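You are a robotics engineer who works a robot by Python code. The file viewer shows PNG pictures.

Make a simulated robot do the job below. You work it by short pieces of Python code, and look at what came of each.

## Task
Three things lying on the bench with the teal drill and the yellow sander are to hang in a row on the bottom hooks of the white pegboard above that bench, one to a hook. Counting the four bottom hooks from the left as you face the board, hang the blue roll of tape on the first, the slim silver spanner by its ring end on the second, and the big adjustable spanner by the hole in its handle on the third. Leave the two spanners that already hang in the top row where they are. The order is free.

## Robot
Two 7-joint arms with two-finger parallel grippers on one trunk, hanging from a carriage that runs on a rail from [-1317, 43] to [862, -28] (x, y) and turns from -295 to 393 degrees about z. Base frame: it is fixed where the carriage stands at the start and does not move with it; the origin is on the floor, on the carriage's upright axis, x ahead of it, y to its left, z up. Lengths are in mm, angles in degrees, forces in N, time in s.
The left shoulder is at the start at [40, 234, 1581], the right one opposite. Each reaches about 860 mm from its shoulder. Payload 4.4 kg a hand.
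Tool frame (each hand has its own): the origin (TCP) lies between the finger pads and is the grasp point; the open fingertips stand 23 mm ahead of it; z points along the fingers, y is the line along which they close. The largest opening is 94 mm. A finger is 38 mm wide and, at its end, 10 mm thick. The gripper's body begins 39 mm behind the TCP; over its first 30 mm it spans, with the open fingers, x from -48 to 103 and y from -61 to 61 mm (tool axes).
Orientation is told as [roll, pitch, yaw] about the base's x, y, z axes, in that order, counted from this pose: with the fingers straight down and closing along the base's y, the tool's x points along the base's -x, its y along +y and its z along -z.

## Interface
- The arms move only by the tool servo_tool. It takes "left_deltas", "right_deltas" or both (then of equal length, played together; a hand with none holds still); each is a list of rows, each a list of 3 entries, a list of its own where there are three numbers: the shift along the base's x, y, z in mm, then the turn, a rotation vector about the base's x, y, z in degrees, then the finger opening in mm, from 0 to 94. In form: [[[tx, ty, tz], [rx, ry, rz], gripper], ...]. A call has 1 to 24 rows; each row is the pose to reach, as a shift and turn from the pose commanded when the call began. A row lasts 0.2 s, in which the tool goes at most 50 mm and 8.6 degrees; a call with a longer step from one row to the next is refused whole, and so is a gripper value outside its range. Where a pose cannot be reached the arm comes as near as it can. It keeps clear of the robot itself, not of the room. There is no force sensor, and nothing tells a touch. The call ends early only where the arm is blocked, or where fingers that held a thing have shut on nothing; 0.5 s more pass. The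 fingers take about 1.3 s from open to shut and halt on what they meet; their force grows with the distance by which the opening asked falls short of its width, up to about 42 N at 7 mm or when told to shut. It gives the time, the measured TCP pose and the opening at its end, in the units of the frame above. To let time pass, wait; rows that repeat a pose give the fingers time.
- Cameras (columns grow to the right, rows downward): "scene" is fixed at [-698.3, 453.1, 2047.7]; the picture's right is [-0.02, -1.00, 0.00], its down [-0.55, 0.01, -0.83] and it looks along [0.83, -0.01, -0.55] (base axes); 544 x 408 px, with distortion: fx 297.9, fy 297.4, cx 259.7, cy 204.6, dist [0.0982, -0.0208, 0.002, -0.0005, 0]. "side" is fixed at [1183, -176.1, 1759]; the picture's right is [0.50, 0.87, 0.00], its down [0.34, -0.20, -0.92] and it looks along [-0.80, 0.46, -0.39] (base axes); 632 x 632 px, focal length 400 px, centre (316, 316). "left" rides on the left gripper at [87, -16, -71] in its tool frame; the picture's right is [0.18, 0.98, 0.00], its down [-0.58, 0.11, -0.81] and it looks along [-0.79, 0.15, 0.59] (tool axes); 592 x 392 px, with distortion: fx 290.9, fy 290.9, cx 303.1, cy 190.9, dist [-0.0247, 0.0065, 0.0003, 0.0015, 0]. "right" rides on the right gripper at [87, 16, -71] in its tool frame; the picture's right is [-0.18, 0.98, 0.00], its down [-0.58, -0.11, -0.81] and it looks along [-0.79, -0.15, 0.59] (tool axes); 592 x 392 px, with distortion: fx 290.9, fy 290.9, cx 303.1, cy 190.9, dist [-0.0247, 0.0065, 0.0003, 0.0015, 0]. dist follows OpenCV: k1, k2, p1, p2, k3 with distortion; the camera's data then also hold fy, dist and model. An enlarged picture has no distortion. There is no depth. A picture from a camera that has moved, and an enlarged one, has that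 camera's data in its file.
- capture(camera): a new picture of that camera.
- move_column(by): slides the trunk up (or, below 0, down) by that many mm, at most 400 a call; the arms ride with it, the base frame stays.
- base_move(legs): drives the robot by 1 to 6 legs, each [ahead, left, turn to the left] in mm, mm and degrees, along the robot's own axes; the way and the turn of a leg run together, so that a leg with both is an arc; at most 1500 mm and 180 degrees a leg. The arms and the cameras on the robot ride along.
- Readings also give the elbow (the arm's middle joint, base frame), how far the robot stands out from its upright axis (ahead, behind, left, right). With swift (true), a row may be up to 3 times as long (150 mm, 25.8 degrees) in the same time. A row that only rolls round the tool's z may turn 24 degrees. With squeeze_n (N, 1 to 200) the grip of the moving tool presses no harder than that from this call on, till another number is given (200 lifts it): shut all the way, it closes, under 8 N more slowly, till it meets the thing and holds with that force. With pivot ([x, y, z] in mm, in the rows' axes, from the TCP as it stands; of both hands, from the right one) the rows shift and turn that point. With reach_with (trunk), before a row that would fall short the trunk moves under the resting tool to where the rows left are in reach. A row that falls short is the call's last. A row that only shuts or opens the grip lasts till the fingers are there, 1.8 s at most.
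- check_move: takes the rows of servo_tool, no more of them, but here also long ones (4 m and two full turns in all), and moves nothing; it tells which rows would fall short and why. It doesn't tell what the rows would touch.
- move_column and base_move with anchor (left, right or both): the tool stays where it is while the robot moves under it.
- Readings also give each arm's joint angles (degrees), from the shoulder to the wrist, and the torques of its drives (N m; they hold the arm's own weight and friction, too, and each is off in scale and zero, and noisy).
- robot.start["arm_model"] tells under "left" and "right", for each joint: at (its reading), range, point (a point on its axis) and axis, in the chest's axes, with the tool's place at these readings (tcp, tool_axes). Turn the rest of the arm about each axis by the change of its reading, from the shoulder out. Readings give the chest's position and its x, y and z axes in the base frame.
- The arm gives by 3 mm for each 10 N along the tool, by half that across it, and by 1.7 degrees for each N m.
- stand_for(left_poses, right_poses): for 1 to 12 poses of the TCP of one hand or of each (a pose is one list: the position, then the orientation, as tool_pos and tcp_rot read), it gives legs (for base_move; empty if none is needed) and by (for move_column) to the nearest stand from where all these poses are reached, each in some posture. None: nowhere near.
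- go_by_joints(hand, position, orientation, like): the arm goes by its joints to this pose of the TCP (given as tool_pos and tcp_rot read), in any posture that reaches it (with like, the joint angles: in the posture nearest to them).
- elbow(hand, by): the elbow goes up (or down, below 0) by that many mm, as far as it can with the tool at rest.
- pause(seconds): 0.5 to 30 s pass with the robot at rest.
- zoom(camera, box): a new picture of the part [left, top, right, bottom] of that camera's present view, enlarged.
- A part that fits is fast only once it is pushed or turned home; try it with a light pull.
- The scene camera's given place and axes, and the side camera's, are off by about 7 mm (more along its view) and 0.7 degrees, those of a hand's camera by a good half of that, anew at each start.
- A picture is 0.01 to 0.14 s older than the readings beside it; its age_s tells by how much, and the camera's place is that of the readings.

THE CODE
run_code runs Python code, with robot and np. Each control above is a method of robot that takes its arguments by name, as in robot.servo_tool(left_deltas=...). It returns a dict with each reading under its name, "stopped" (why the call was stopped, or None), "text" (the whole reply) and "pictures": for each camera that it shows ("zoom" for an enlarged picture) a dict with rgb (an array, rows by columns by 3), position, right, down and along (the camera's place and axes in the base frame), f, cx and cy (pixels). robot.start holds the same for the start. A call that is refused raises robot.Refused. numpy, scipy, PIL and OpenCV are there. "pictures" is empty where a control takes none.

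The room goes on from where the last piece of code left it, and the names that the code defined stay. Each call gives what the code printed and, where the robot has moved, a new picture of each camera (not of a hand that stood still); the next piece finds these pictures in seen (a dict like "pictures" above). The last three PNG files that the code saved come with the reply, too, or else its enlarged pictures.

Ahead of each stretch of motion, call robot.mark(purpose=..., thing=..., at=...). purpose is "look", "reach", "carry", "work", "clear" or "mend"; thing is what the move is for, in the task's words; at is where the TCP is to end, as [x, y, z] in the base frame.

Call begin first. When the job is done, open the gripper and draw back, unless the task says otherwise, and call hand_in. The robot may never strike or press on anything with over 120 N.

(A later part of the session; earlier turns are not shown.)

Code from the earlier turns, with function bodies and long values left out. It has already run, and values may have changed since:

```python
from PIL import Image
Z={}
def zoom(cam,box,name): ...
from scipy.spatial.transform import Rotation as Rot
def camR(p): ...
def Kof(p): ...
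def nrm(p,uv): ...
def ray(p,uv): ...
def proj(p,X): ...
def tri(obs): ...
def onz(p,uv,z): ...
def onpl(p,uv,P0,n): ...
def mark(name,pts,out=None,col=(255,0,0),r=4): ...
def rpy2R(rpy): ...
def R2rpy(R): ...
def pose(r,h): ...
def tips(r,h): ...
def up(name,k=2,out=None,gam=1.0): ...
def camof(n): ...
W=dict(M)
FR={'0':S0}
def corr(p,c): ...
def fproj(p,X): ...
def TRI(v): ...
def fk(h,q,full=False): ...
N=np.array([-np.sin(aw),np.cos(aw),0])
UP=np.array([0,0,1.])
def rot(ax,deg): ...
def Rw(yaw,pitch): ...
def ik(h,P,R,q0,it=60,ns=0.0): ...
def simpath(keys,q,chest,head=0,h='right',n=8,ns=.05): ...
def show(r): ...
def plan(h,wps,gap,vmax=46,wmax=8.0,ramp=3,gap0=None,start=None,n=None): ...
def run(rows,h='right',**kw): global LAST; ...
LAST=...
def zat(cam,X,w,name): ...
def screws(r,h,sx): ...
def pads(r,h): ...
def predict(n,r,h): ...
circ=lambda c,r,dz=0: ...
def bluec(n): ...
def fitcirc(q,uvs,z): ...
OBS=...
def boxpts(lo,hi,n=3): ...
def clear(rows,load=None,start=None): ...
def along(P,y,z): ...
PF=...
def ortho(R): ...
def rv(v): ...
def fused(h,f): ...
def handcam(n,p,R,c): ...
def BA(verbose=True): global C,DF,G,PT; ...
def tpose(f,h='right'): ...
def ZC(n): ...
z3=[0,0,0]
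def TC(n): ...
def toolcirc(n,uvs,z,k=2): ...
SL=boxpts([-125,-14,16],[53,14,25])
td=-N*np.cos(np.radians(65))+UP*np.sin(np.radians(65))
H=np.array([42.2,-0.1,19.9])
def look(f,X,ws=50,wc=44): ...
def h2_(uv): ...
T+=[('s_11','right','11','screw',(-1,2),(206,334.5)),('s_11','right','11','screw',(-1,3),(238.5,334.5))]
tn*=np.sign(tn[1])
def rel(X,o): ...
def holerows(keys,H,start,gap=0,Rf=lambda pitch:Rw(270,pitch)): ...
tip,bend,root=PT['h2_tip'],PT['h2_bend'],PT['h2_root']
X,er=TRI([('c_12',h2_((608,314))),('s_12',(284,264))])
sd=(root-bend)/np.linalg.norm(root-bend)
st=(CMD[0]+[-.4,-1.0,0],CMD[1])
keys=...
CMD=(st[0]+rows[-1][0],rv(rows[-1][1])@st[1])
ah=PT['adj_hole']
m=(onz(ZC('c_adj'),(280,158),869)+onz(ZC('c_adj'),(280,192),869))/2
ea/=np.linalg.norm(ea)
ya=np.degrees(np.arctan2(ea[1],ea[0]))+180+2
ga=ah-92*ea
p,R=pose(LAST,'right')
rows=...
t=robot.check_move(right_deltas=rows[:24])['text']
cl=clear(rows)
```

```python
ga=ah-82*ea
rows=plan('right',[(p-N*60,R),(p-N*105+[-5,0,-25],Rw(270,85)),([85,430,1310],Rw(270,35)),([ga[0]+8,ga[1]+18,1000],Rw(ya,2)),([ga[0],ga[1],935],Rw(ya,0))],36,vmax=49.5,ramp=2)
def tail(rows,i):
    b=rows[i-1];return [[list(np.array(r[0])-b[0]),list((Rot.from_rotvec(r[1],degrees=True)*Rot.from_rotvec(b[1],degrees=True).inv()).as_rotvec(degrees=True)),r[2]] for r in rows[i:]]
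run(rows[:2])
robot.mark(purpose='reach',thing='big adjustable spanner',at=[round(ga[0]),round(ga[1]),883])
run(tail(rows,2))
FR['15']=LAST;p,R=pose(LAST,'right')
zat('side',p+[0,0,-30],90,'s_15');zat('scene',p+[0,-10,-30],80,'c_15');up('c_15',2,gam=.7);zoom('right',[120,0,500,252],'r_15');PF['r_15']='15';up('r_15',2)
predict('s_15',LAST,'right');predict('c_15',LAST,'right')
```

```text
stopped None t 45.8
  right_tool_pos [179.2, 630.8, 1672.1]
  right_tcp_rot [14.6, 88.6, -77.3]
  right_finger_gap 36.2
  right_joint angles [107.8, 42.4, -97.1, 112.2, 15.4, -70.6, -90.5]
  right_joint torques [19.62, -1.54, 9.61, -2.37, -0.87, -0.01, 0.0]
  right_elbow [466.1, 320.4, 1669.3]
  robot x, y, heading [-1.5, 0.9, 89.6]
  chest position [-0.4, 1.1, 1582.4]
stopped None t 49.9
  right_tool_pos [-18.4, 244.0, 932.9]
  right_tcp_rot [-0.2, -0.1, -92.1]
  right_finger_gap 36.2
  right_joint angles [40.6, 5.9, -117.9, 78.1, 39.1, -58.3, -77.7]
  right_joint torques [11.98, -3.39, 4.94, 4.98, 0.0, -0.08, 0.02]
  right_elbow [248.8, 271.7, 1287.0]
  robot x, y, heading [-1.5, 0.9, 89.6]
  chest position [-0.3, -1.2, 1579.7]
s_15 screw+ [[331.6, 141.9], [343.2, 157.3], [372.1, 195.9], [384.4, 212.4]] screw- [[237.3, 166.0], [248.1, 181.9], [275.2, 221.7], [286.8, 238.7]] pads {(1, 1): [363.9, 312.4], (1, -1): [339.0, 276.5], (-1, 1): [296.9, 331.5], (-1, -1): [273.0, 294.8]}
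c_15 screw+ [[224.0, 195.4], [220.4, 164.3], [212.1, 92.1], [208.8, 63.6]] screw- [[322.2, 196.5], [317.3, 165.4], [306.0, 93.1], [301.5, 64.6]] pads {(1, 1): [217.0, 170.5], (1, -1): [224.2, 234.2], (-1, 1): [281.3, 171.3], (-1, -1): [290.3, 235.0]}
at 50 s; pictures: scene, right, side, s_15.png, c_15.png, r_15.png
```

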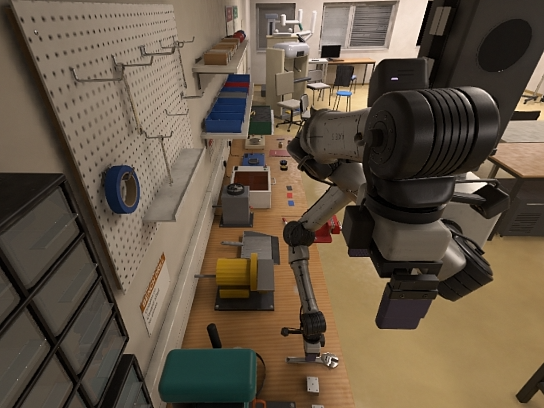

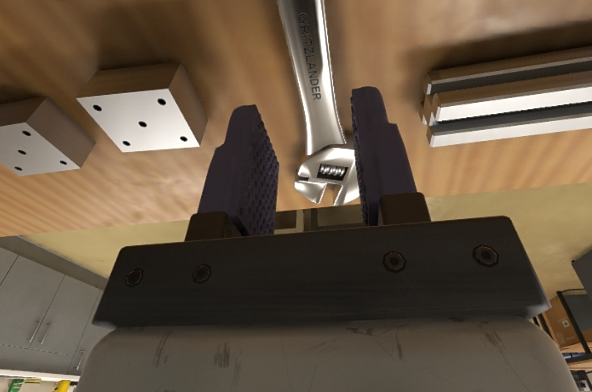

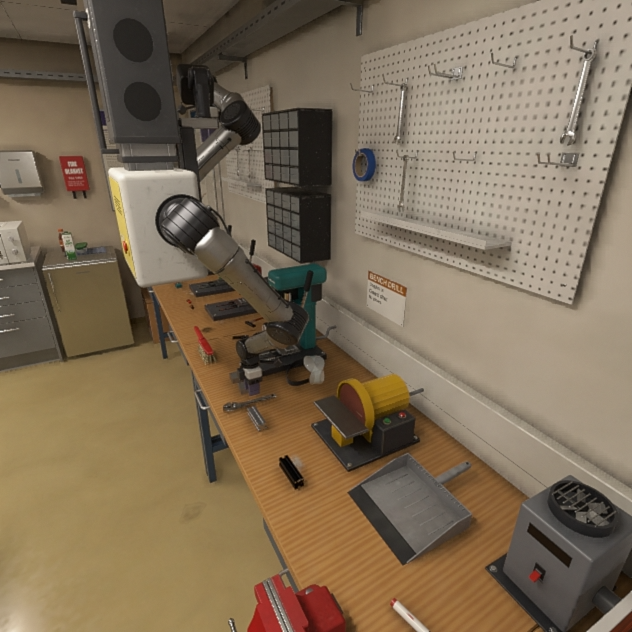

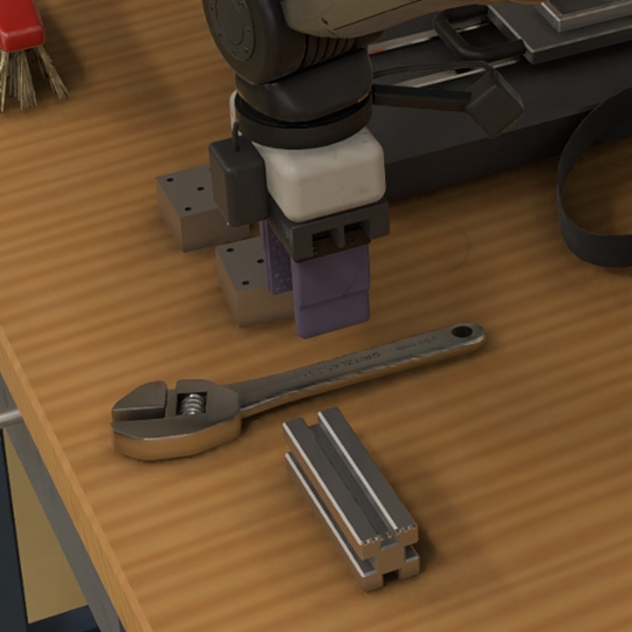

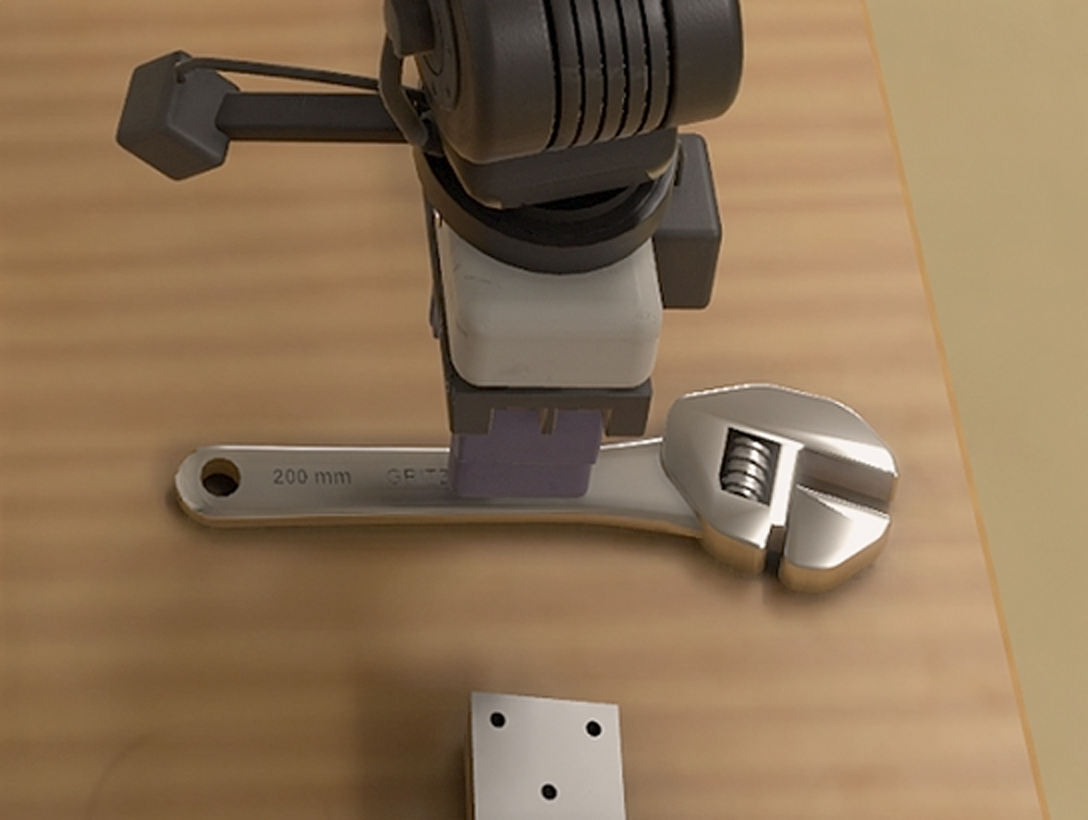

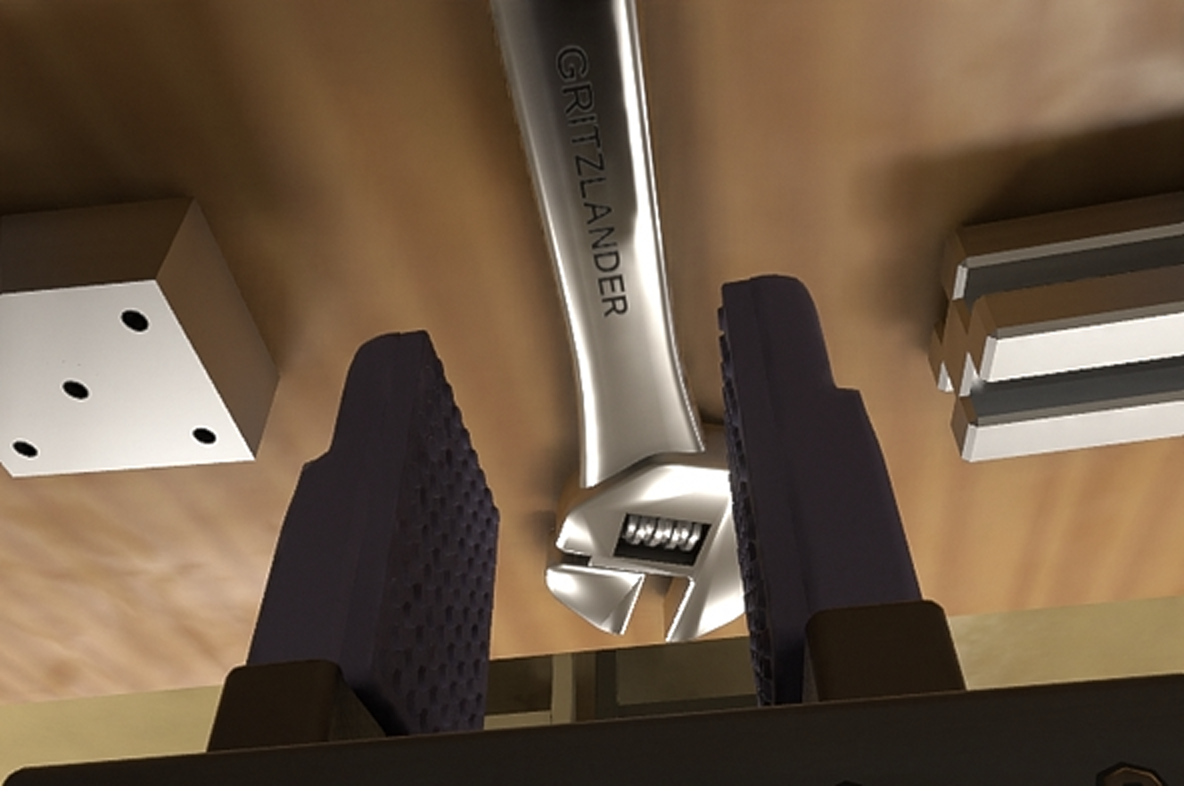

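```python
W['blk_c']=W['blk_c']+[('r_15',h2_((75,390)))];W['adj_w1']=W['adj_w1']+[('r_15',h2_((712,524)))];W['adj_w2']=W['adj_w2']+[('r_15',h2_((694,567)))];W['adj_fix']=W['adj_fix']+[('r_15',h2_((668,640)))]
T+=[('s_15','right','15','pad',(-1,1),(296,331)),('s_15','right','15','pad',(-1,-1),(272,294))]
BA(False);p,R=tpose('15');print(p,PT['adj_hole'],PT['adj_fix'],PT['blk_c'])
q=ZC('r_15')
top=onz(q,h2_((156,279)),PT['blk_c'][2]);o,d=ray(q,h2_((193,197)));print('bench',o+d*np.linalg.norm(top[:2]-o[:2])/np.linalg.norm(d[:2]))
E=[onz(q,h2_(uv),865) for uv in[(493,10),(638,10),(557,280),(672,280)]];print(np.array(E))
l=np.polyfit([E[0][1],E[2][1]],[E[0][0],E[2][0]],1);r_=np.polyfit([E[1][1],E[3][1]],[E[1][0],E[3][0]],1);mid=(l+r_)/2;print(mid,np.polyval(mid,PT['adj_hole'][1]))
ah=PT['adj_hole'];gy=ah[1]-82;ga=np.array([np.polyval(mid,gy),gy,883.0]);ya=272-np.degrees(np.arctan(mid[0]));print(ga,ya)
rows=plan('right',[(ga,Rw(ya,0))],36,vmax=24,ramp=3,start=(p+[1,-1.5,1],R))
run(rows)
FR['16']=LAST;zoom('right',[120,0,500,252],'r_16');PF['r_16']='16';up('r_16',2);p,R=tpose('16');print(p)
zat('side',p,60,'s_16');
```

```text
cost 37.2 G [ 26.28  21.62  39.43 -48.1   18.63   0.97  23.03]
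[-17.75 243.83 933.65] [-13.46 323.22 867.66] [-20.97 127.82 874.6 ] [-112.01  244.91  883.4 ]
bench [-84.57 262.2  860.13]
[[-24.78 280.42 865.  ]
 [ -4.86 276.03 865.  ]
 [-26.14 236.18 865.  ]
 [ -5.9  231.78 865.  ]]
[  0.03 -22.38] -13.608302622249678
[-15.83 241.22 883.  ] 270.44633161847634
stopped None t 51.2
  right_tool_pos [-17.6, 239.8, 883.8]
  right_tcp_rot [0.3, -0.2, -91.5]
  right_finger_gap 36.2
  right_joint angles [35.7, 2.1, -118.7, 64.6, 39.7, -51.6, -82.5]
  right_joint torques [11.77, -4.14, 3.99, 4.27, -0.02, -0.04, 0.05]
  right_elbow [222.4, 247.6, 1268.1]
  robot x, y, heading [-1.5, 0.9, 89.6]
  chest position [-0.3, -1.2, 1579.7]
[-17.37 240.15 883.52]
at 51 s; pictures: scene, right, side, r_16.png, s_16.png
```

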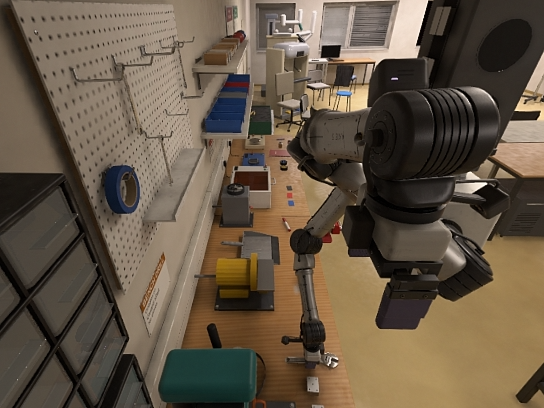

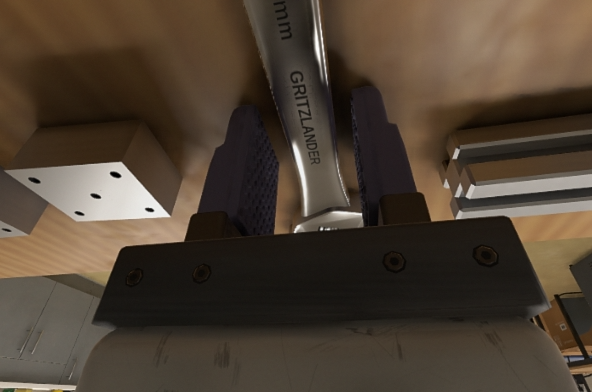

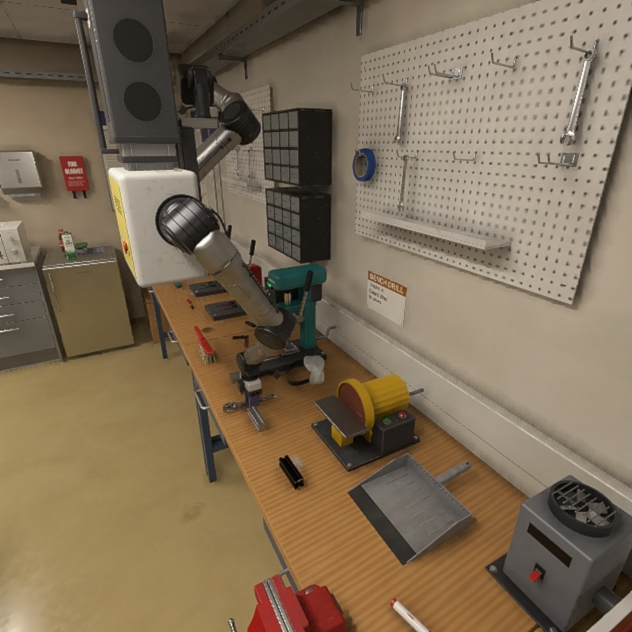

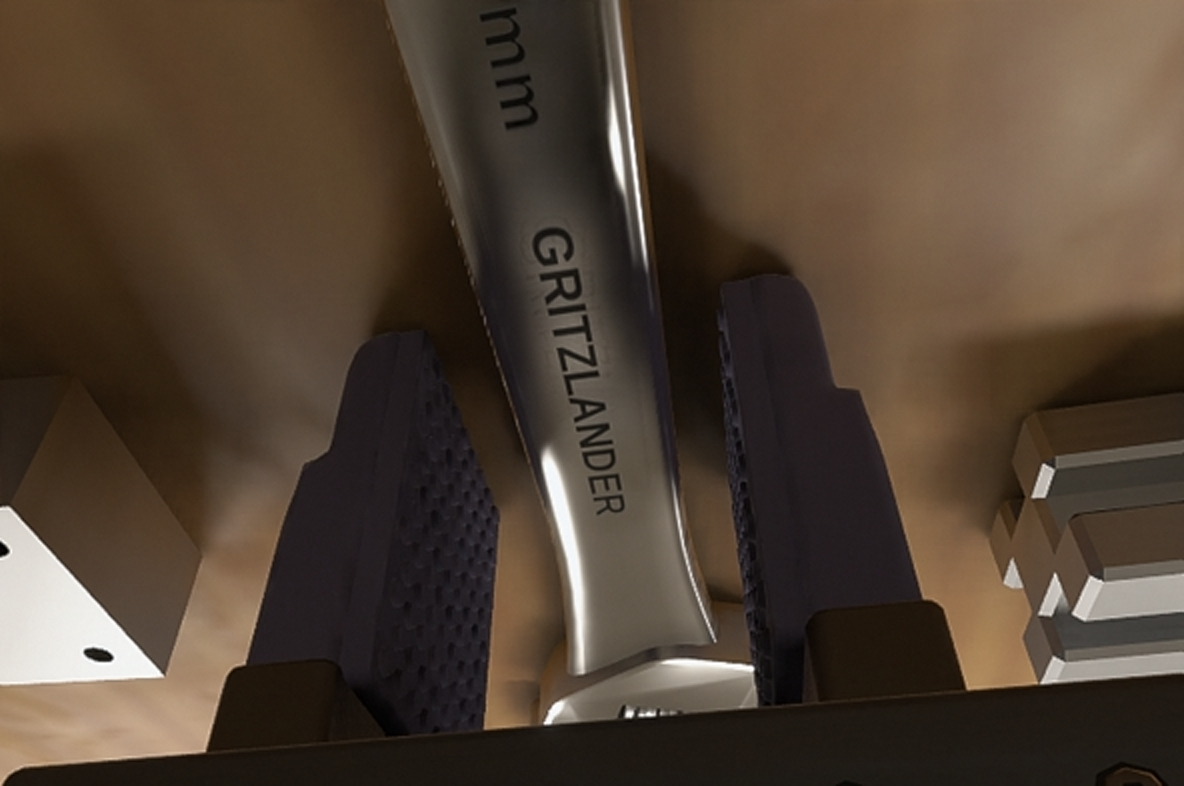

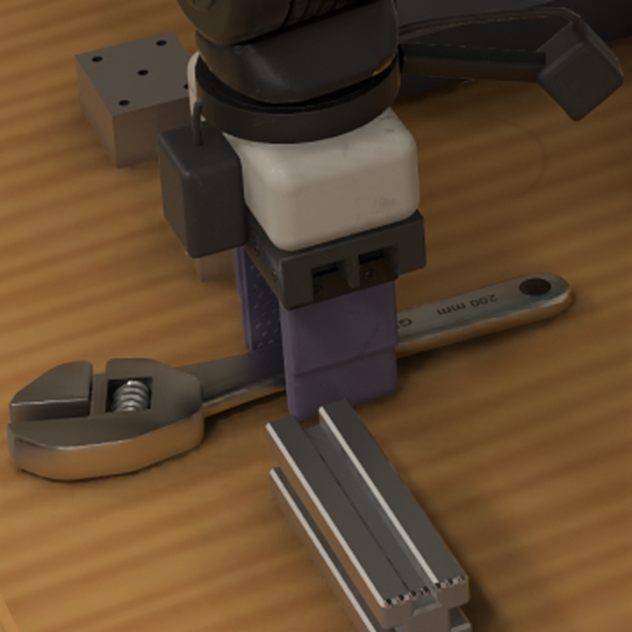

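```python
run([[z3,z3,0]],squeeze_n=200)
FR['17']=LAST;zoom('right',[120,0,500,252],'r_17');PF['r_17']='17'
robot.mark(purpose='carry',thing='big adjustable spanner',at=[408,660,1644])
run([[[0,0,8],z3,0],[[0,1,24],z3,0],[[1,3,40],z3,0]])
FR['18']=LAST;zoom('right',[120,0,500,252],'r_18');PF['r_18']='18';p,R=tpose('18')
Image.fromarray(np.hstack([Z['r_17']['rgb'],Z['r_18']['rgb']])).save('cmp.png')
zat('side',p+[0,-10,-15],72,'s_18');zat('scene',p+[0,-15,-15],64,'c_18');up('c_18',2,gam=.7)
```

```text
stopped None t 52.6
  right_tool_pos [-15.9, 240.5, 883.3]
  right_tcp_rot [0.2, 0.1, -91.8]
  right_finger_gap 20.6
  right_joint angles [35.7, 2.2, -118.7, 64.7, 39.6, -51.6, -82.5]
  right_joint torques [8.65, -3.26, 3.07, 3.9, 0.03, -0.11, 0.08]
  right_elbow [224.1, 245.5, 1267.8]
  robot x, y, heading [-1.5, 0.9, 89.6]
  chest position [-0.3, -1.1, 1579.7]
stopped None t 53.7
  right_tool_pos [-14.2, 243.3, 923.9]
  right_tcp_rot [0.3, 0.2, -91.8]
  right_finger_gap 20.6
  right_joint angles [40.0, 5.3, -118.8, 75.8, 39.2, -57.1, -78.4]
  right_joint torques [12.14, -5.12, 5.01, 4.87, 0.1, 0.09, -0.03]
  right_elbow [243.3, 267.7, 1284.3]
  robot x, y, heading [-1.5, 0.9, 89.6]
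  chest position [-1.4, 0.5, 1581.8]
at 54 s; pictures: scene, right, side, cmp.png, s_18.png, c_18.png
```

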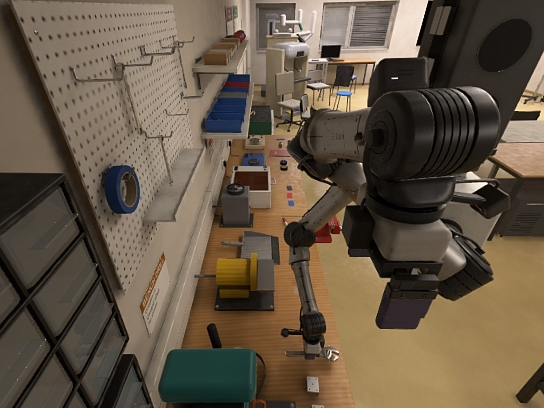

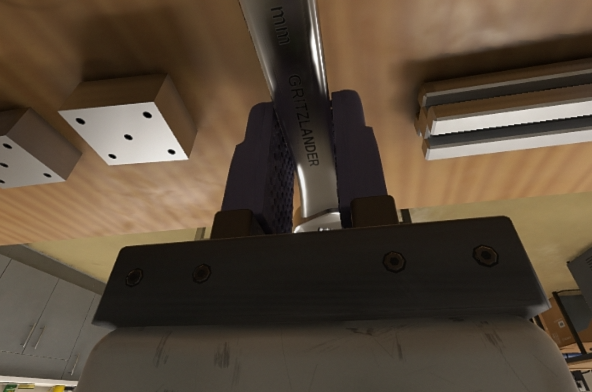

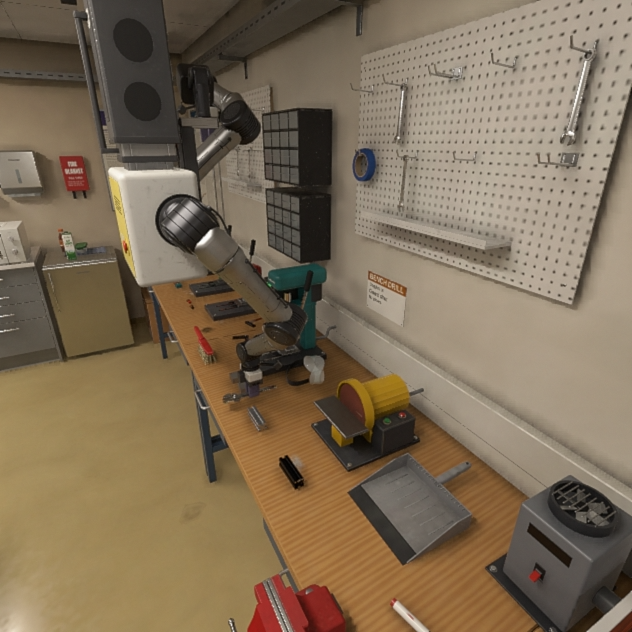

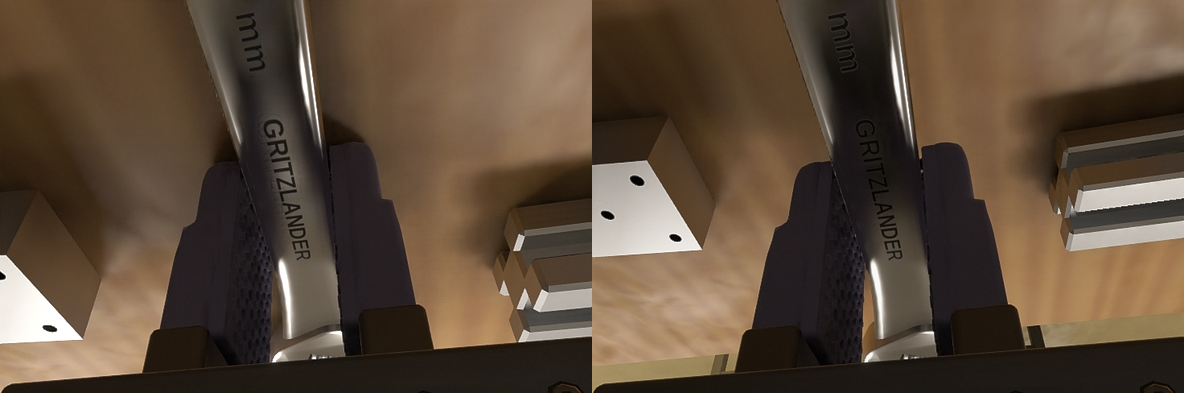

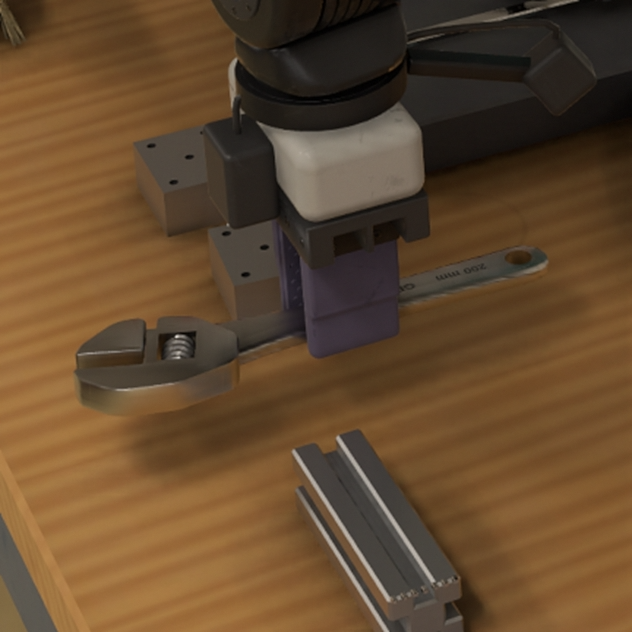

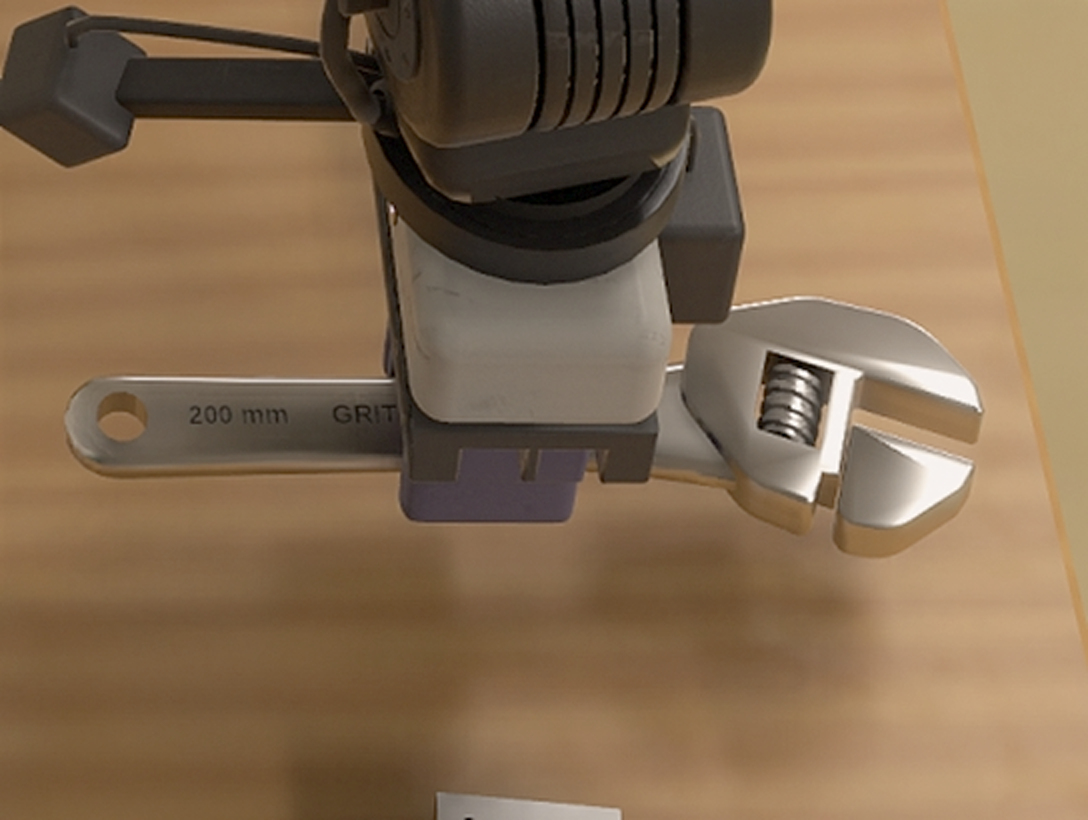

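```python
Xh,er=TRI([('c_18',h2_((122,416.5))),('s_18',(518,257.5))]);Xf,er2=TRI([('c_18',h2_((984,411))),('s_18',(74,371))])
Hh=R.T@(Xh-p);print(Hh,er,R.T@(Xf-p),er2)
H=Hh+[0,0,4]
AJ=np.vstack([boxpts([-115,-32,8],[-45,32,25]),boxpts([-45,-11,12],[96,11,24])])
OBS['tophooks']=([-90,655,1910],[335,790,1960]);OBS['top4']=([478,670,1910],[495,790,1960])
tip,bend,root=PT['h3_tip'],PT['h3_bend'],PT['h3_root']
Ra=Rw(270,35);pa=tip+td*20-Ra@H
rows=plan('right',[(p+[12,16,60],Rw(270,1)),([200,440,1330],Rw(270,15)),(pa+[-12,-50,-20],Rw(270,34)),(pa,Ra)],0,vmax=48,ramp=3,start=(p,R))
t=robot.check_move(right_deltas=rows[:24])['text'];cl=clear(rows,AJ);print(len(rows),t,cl,pa)
print(np.array([p+r[0]+rv(r[1])@R@H-tip for r in rows[-5:]]))
if t=='every row is in reach' and len(rows)<=24 and min(v[0] for v in cl.values())>30:
    run(rows)
    look('19',tip+[0,-55,5],90,70)
    predict('s_19',LAST,'right');predict('c_19',LAST,'right')
```

```text
[82.28 -0.35 15.83] [0.1, 0.1] [-113.86   -1.07    9.07] [0.2, 0.2]
23 every row is in reach {'sander_top': (129, 8), 'drill': (121, 2), 'shelf': (81, 17), 'tophooks': (81, 23), 'board': (76, 23), 'top4': (66, 23)} [ 405.68  593.26 1727.02]
[[-49.09 -92.52 -79.05]
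 [-28.5  -77.35 -35.98]
 [ -9.66 -51.94   1.51]
 [ -3.09 -23.27  13.26]
 [ -0.29  -8.45  18.13]]
stopped None t 59.3
  right_tool_pos [405.8, 591.6, 1728.3]
  right_tcp_rot [-0.3, 34.5, -91.9]
  right_finger_gap 20.6
  right_joint angles [119.8, 55.5, -88.1, 83.3, 87.0, -88.0, -150.9]
  right_joint torques [18.78, -7.02, 8.72, -1.61, -0.42, 0.82, -0.04]
  right_elbow [526.9, 243.3, 1700.3]
  robot x, y, heading [-1.5, 0.9, 89.6]
  chest position [-1.5, 0.5, 1582.1]
s_19 screw+ [[164.9, 198.9], [199.3, 198.2], [287.2, 196.4], [325.3, 195.6]] screw- [[61.9, 290.5], [95.0, 291.1], [179.7, 292.7], [216.4, 293.4]] pads {(1, 1): [317.2, 392.4], (1, -1): [272.3, 389.8], (-1, 1): [245.0, 458.1], (-1, -1): [201.2, 454.3]}
c_19 screw+ [[334.3, 139.2], [340.0, 129.2], [353.1, 106.3], [358.3, 97.3]] screw- [[437.6, 208.1], [441.8, 197.3], [451.3, 172.4], [455.1, 162.6]] pads {(1, 1): [289.3, 250.4], (1, -1): [281.6, 264.4], (-1, 1): [358.2, 294.9], (-1, -1): [351.8, 309.6]}
at 59 s; pictures: scene, right, side, r_19.png, s_19.png, c_19.png
```

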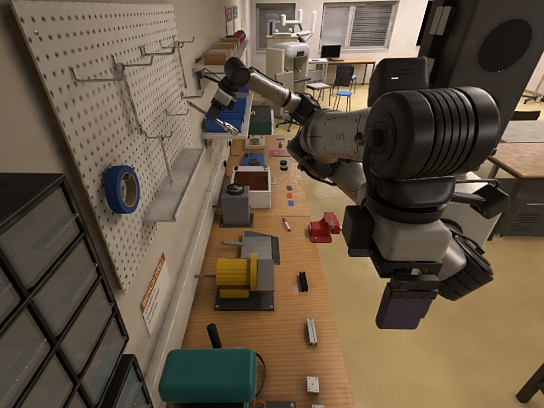

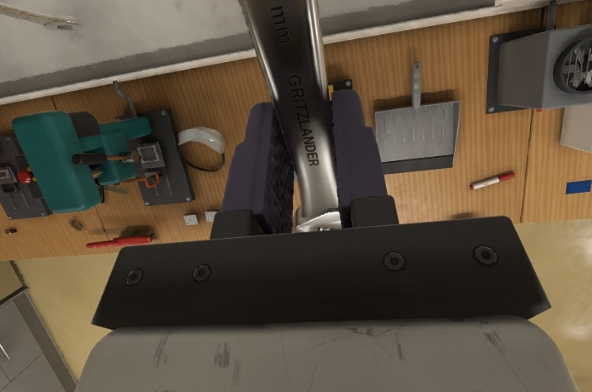

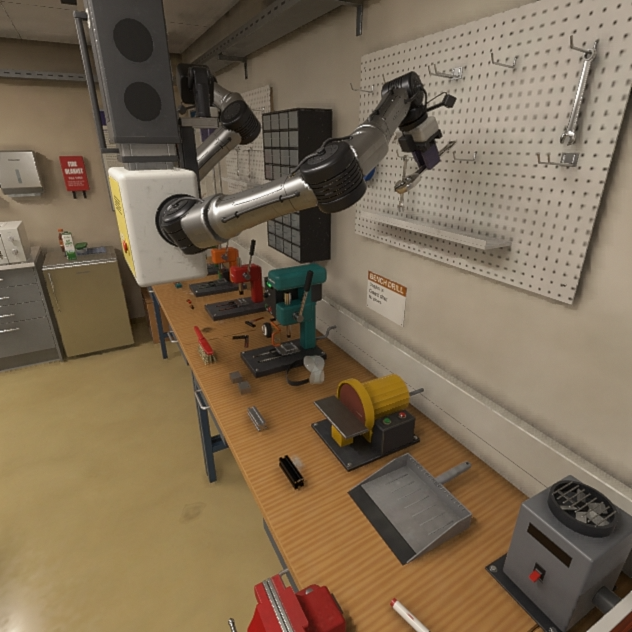

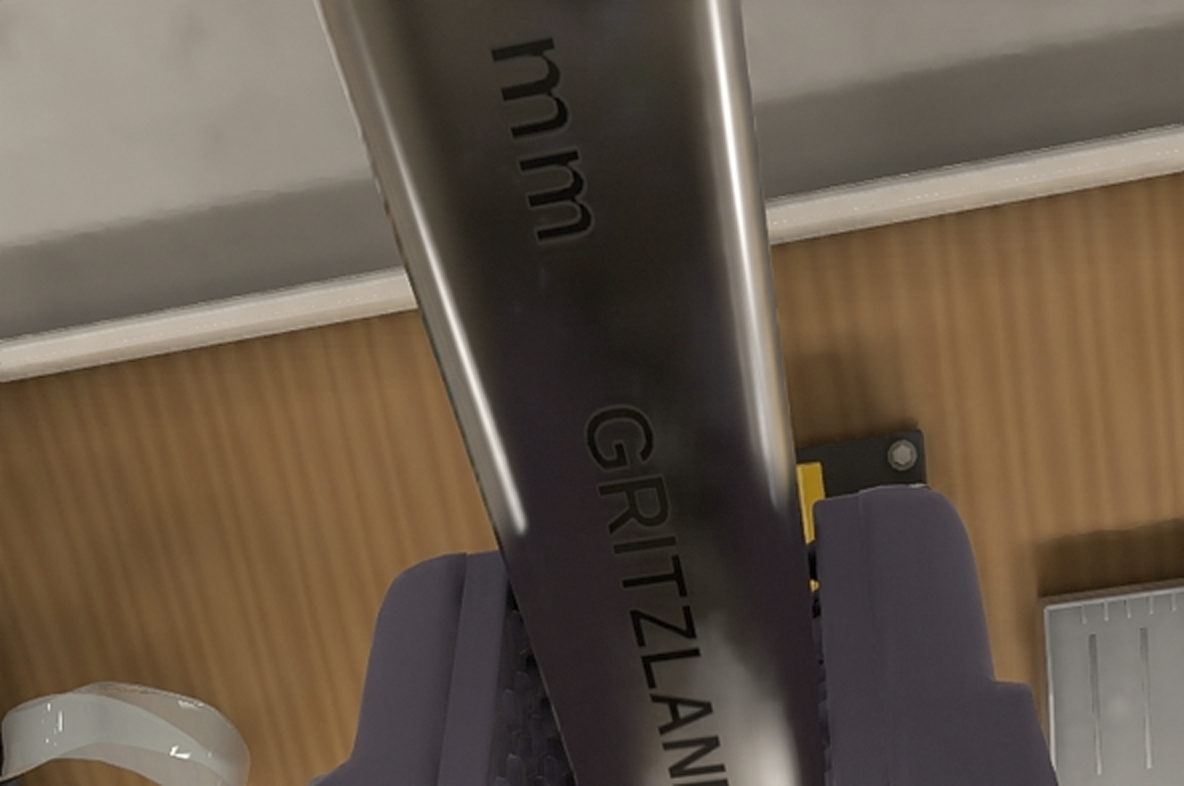

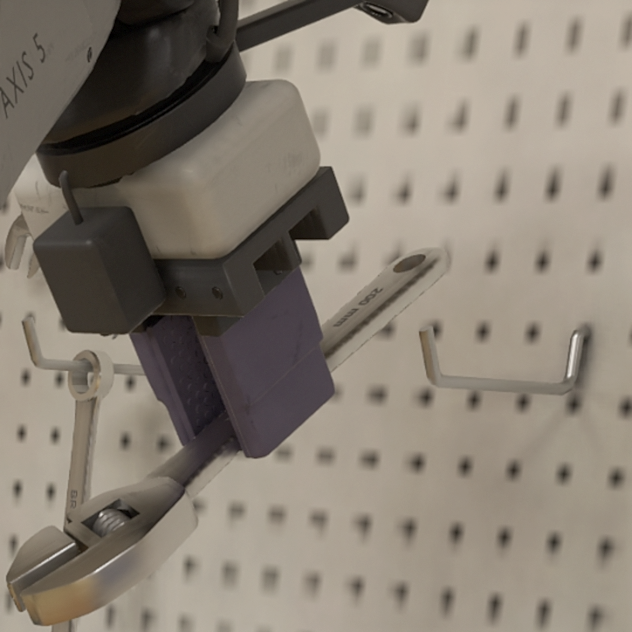

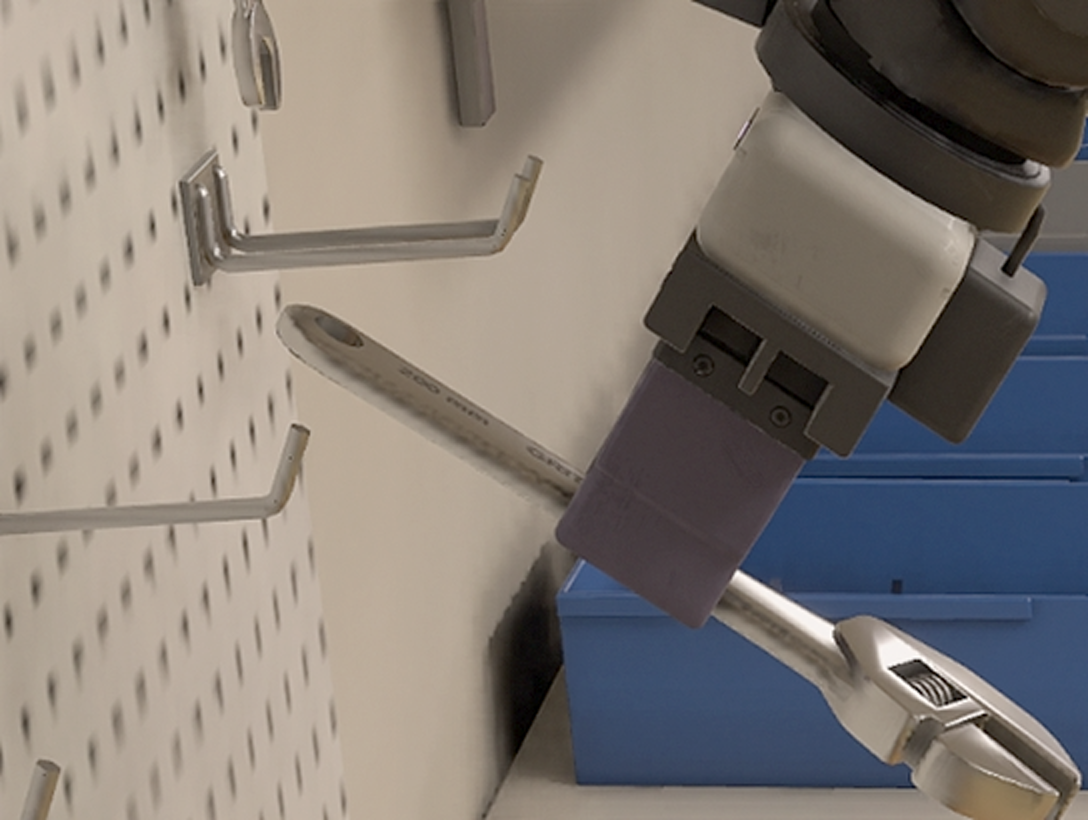

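```python
def close(f):
    FR[f]=LAST
    zat('side',tip+[0,8,0],36,'s_k'+f);up('s_k'+f,2,gam=.9);zat('scene',tip+[0,8,0],30,'c_k'+f);up('c_k'+f,2,gam=.75)
    zoom('right',[180,0,400,146],'r_k'+f);PF['r_k'+f]=f;up('r_k'+f,1,gam=.7)
close('19')
```

```text
at 59 s; pictures: s_k19.png, c_k19.png, r_k19.png
```

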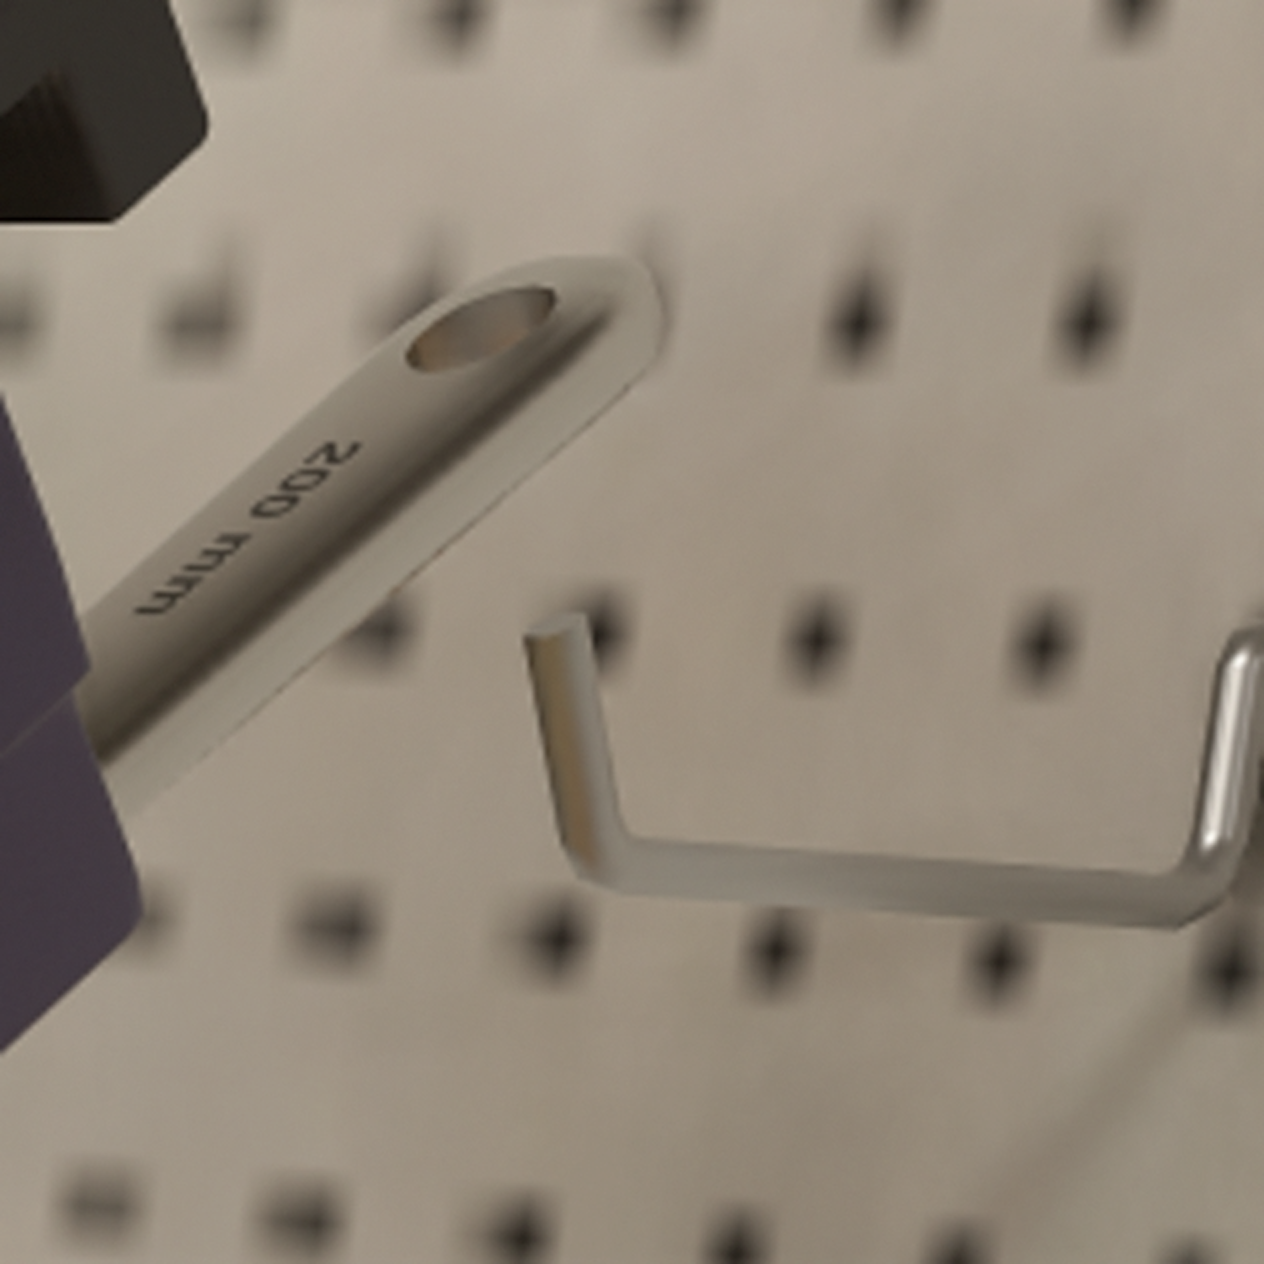

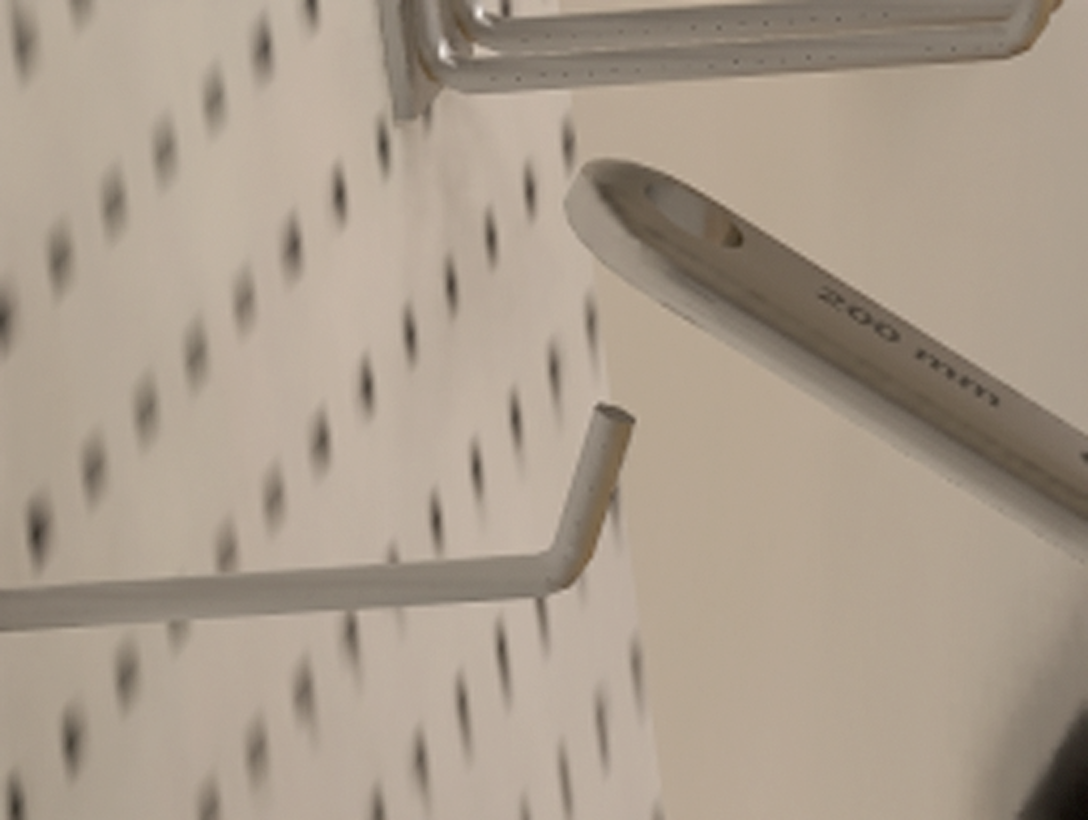

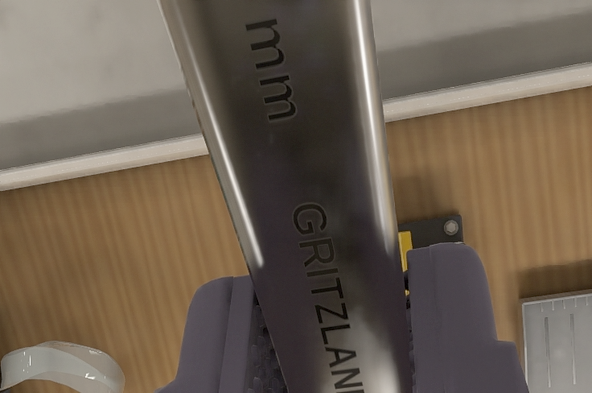

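```python
def T2(f,s,c): return TRI([('s_k'+f,h2_(s)),('c_k'+f,h2_(c))])
tip,e1=T2('19',(555,627),(615,414));bend,e2=T2('19',(597,864),(561,575));Xh,e3=T2('19',(481,329),(693,214))
print(tip,e1,bend,e2,Xh,e3,rel(bend,tip))
p,R=tpose('19');print('hole top in tool',R.T@(Xh-p))
Xm,_=T2('19',(190,578),(958,377));print('mm text',R.T@(Xm-p))
print('mid vs tip',rel(Xh+R[:,2]*4,tip))
q=ZC('s_k19');print(np.linalg.norm(onpl(q,h2_((406,358)),Xh,R[:,2])-onpl(q,h2_((556,299)),Xh,R[:,2])))
lip=PT['shelf_lip0']+(PT['shelf_lip']-PT['shelf_lip0'])*(407-24.15)/(563.2-24.15);print(lip)
```

```text
[ 408.45  680.54 1739.93] [0.0, 0.0] [ 408.24  688.98 1722.01] [0.0, 0.0] [ 407.77  668.84 1761.95] [0.1, 0.1] [ -0.5    0.07 -19.8 ]
hole top in tool [82.58 -1.05 15.96]
mm text [49.66 -1.29 15.07]
mid vs tip [-0.3  -0.65 20.96]
11.738750183802159
[ 407.03  666.47 1541.59]
at 59 s; pictures: none, as the robot has not moved
```

```python
H=np.array([82.4,-0.8,19.9]);bend=tip-20*td
run([[list(-td*s+tn*.5*s/14),z3,0] for s in(6,11,14)])
close('20');p,R=tpose('20');print(rel(p+R@H,tip))
```

```text
stopped None t 60.4
  right_tool_pos [404.3, 599.1, 1714.6]
  right_tcp_rot [-0.3, 34.5, -91.9]
  right_finger_gap 20.6
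  right_joint angles [118.4, 55.6, -88.2, 83.6, 86.3, -86.6, -150.7]
  right_joint torques [20.06, -6.25, 9.39, -1.71, -0.27, 0.68, -0.01]
  right_elbow [525.6, 245.6, 1696.9]
  robot x, y, heading [-1.5, 0.9, 89.6]
  chest position [-1.5, 0.5, 1582.1]
[-1.4  -0.69  5.68]
at 60 s; pictures: scene, right, side, s_k20.png, c_k20.png, r_k20.png
```

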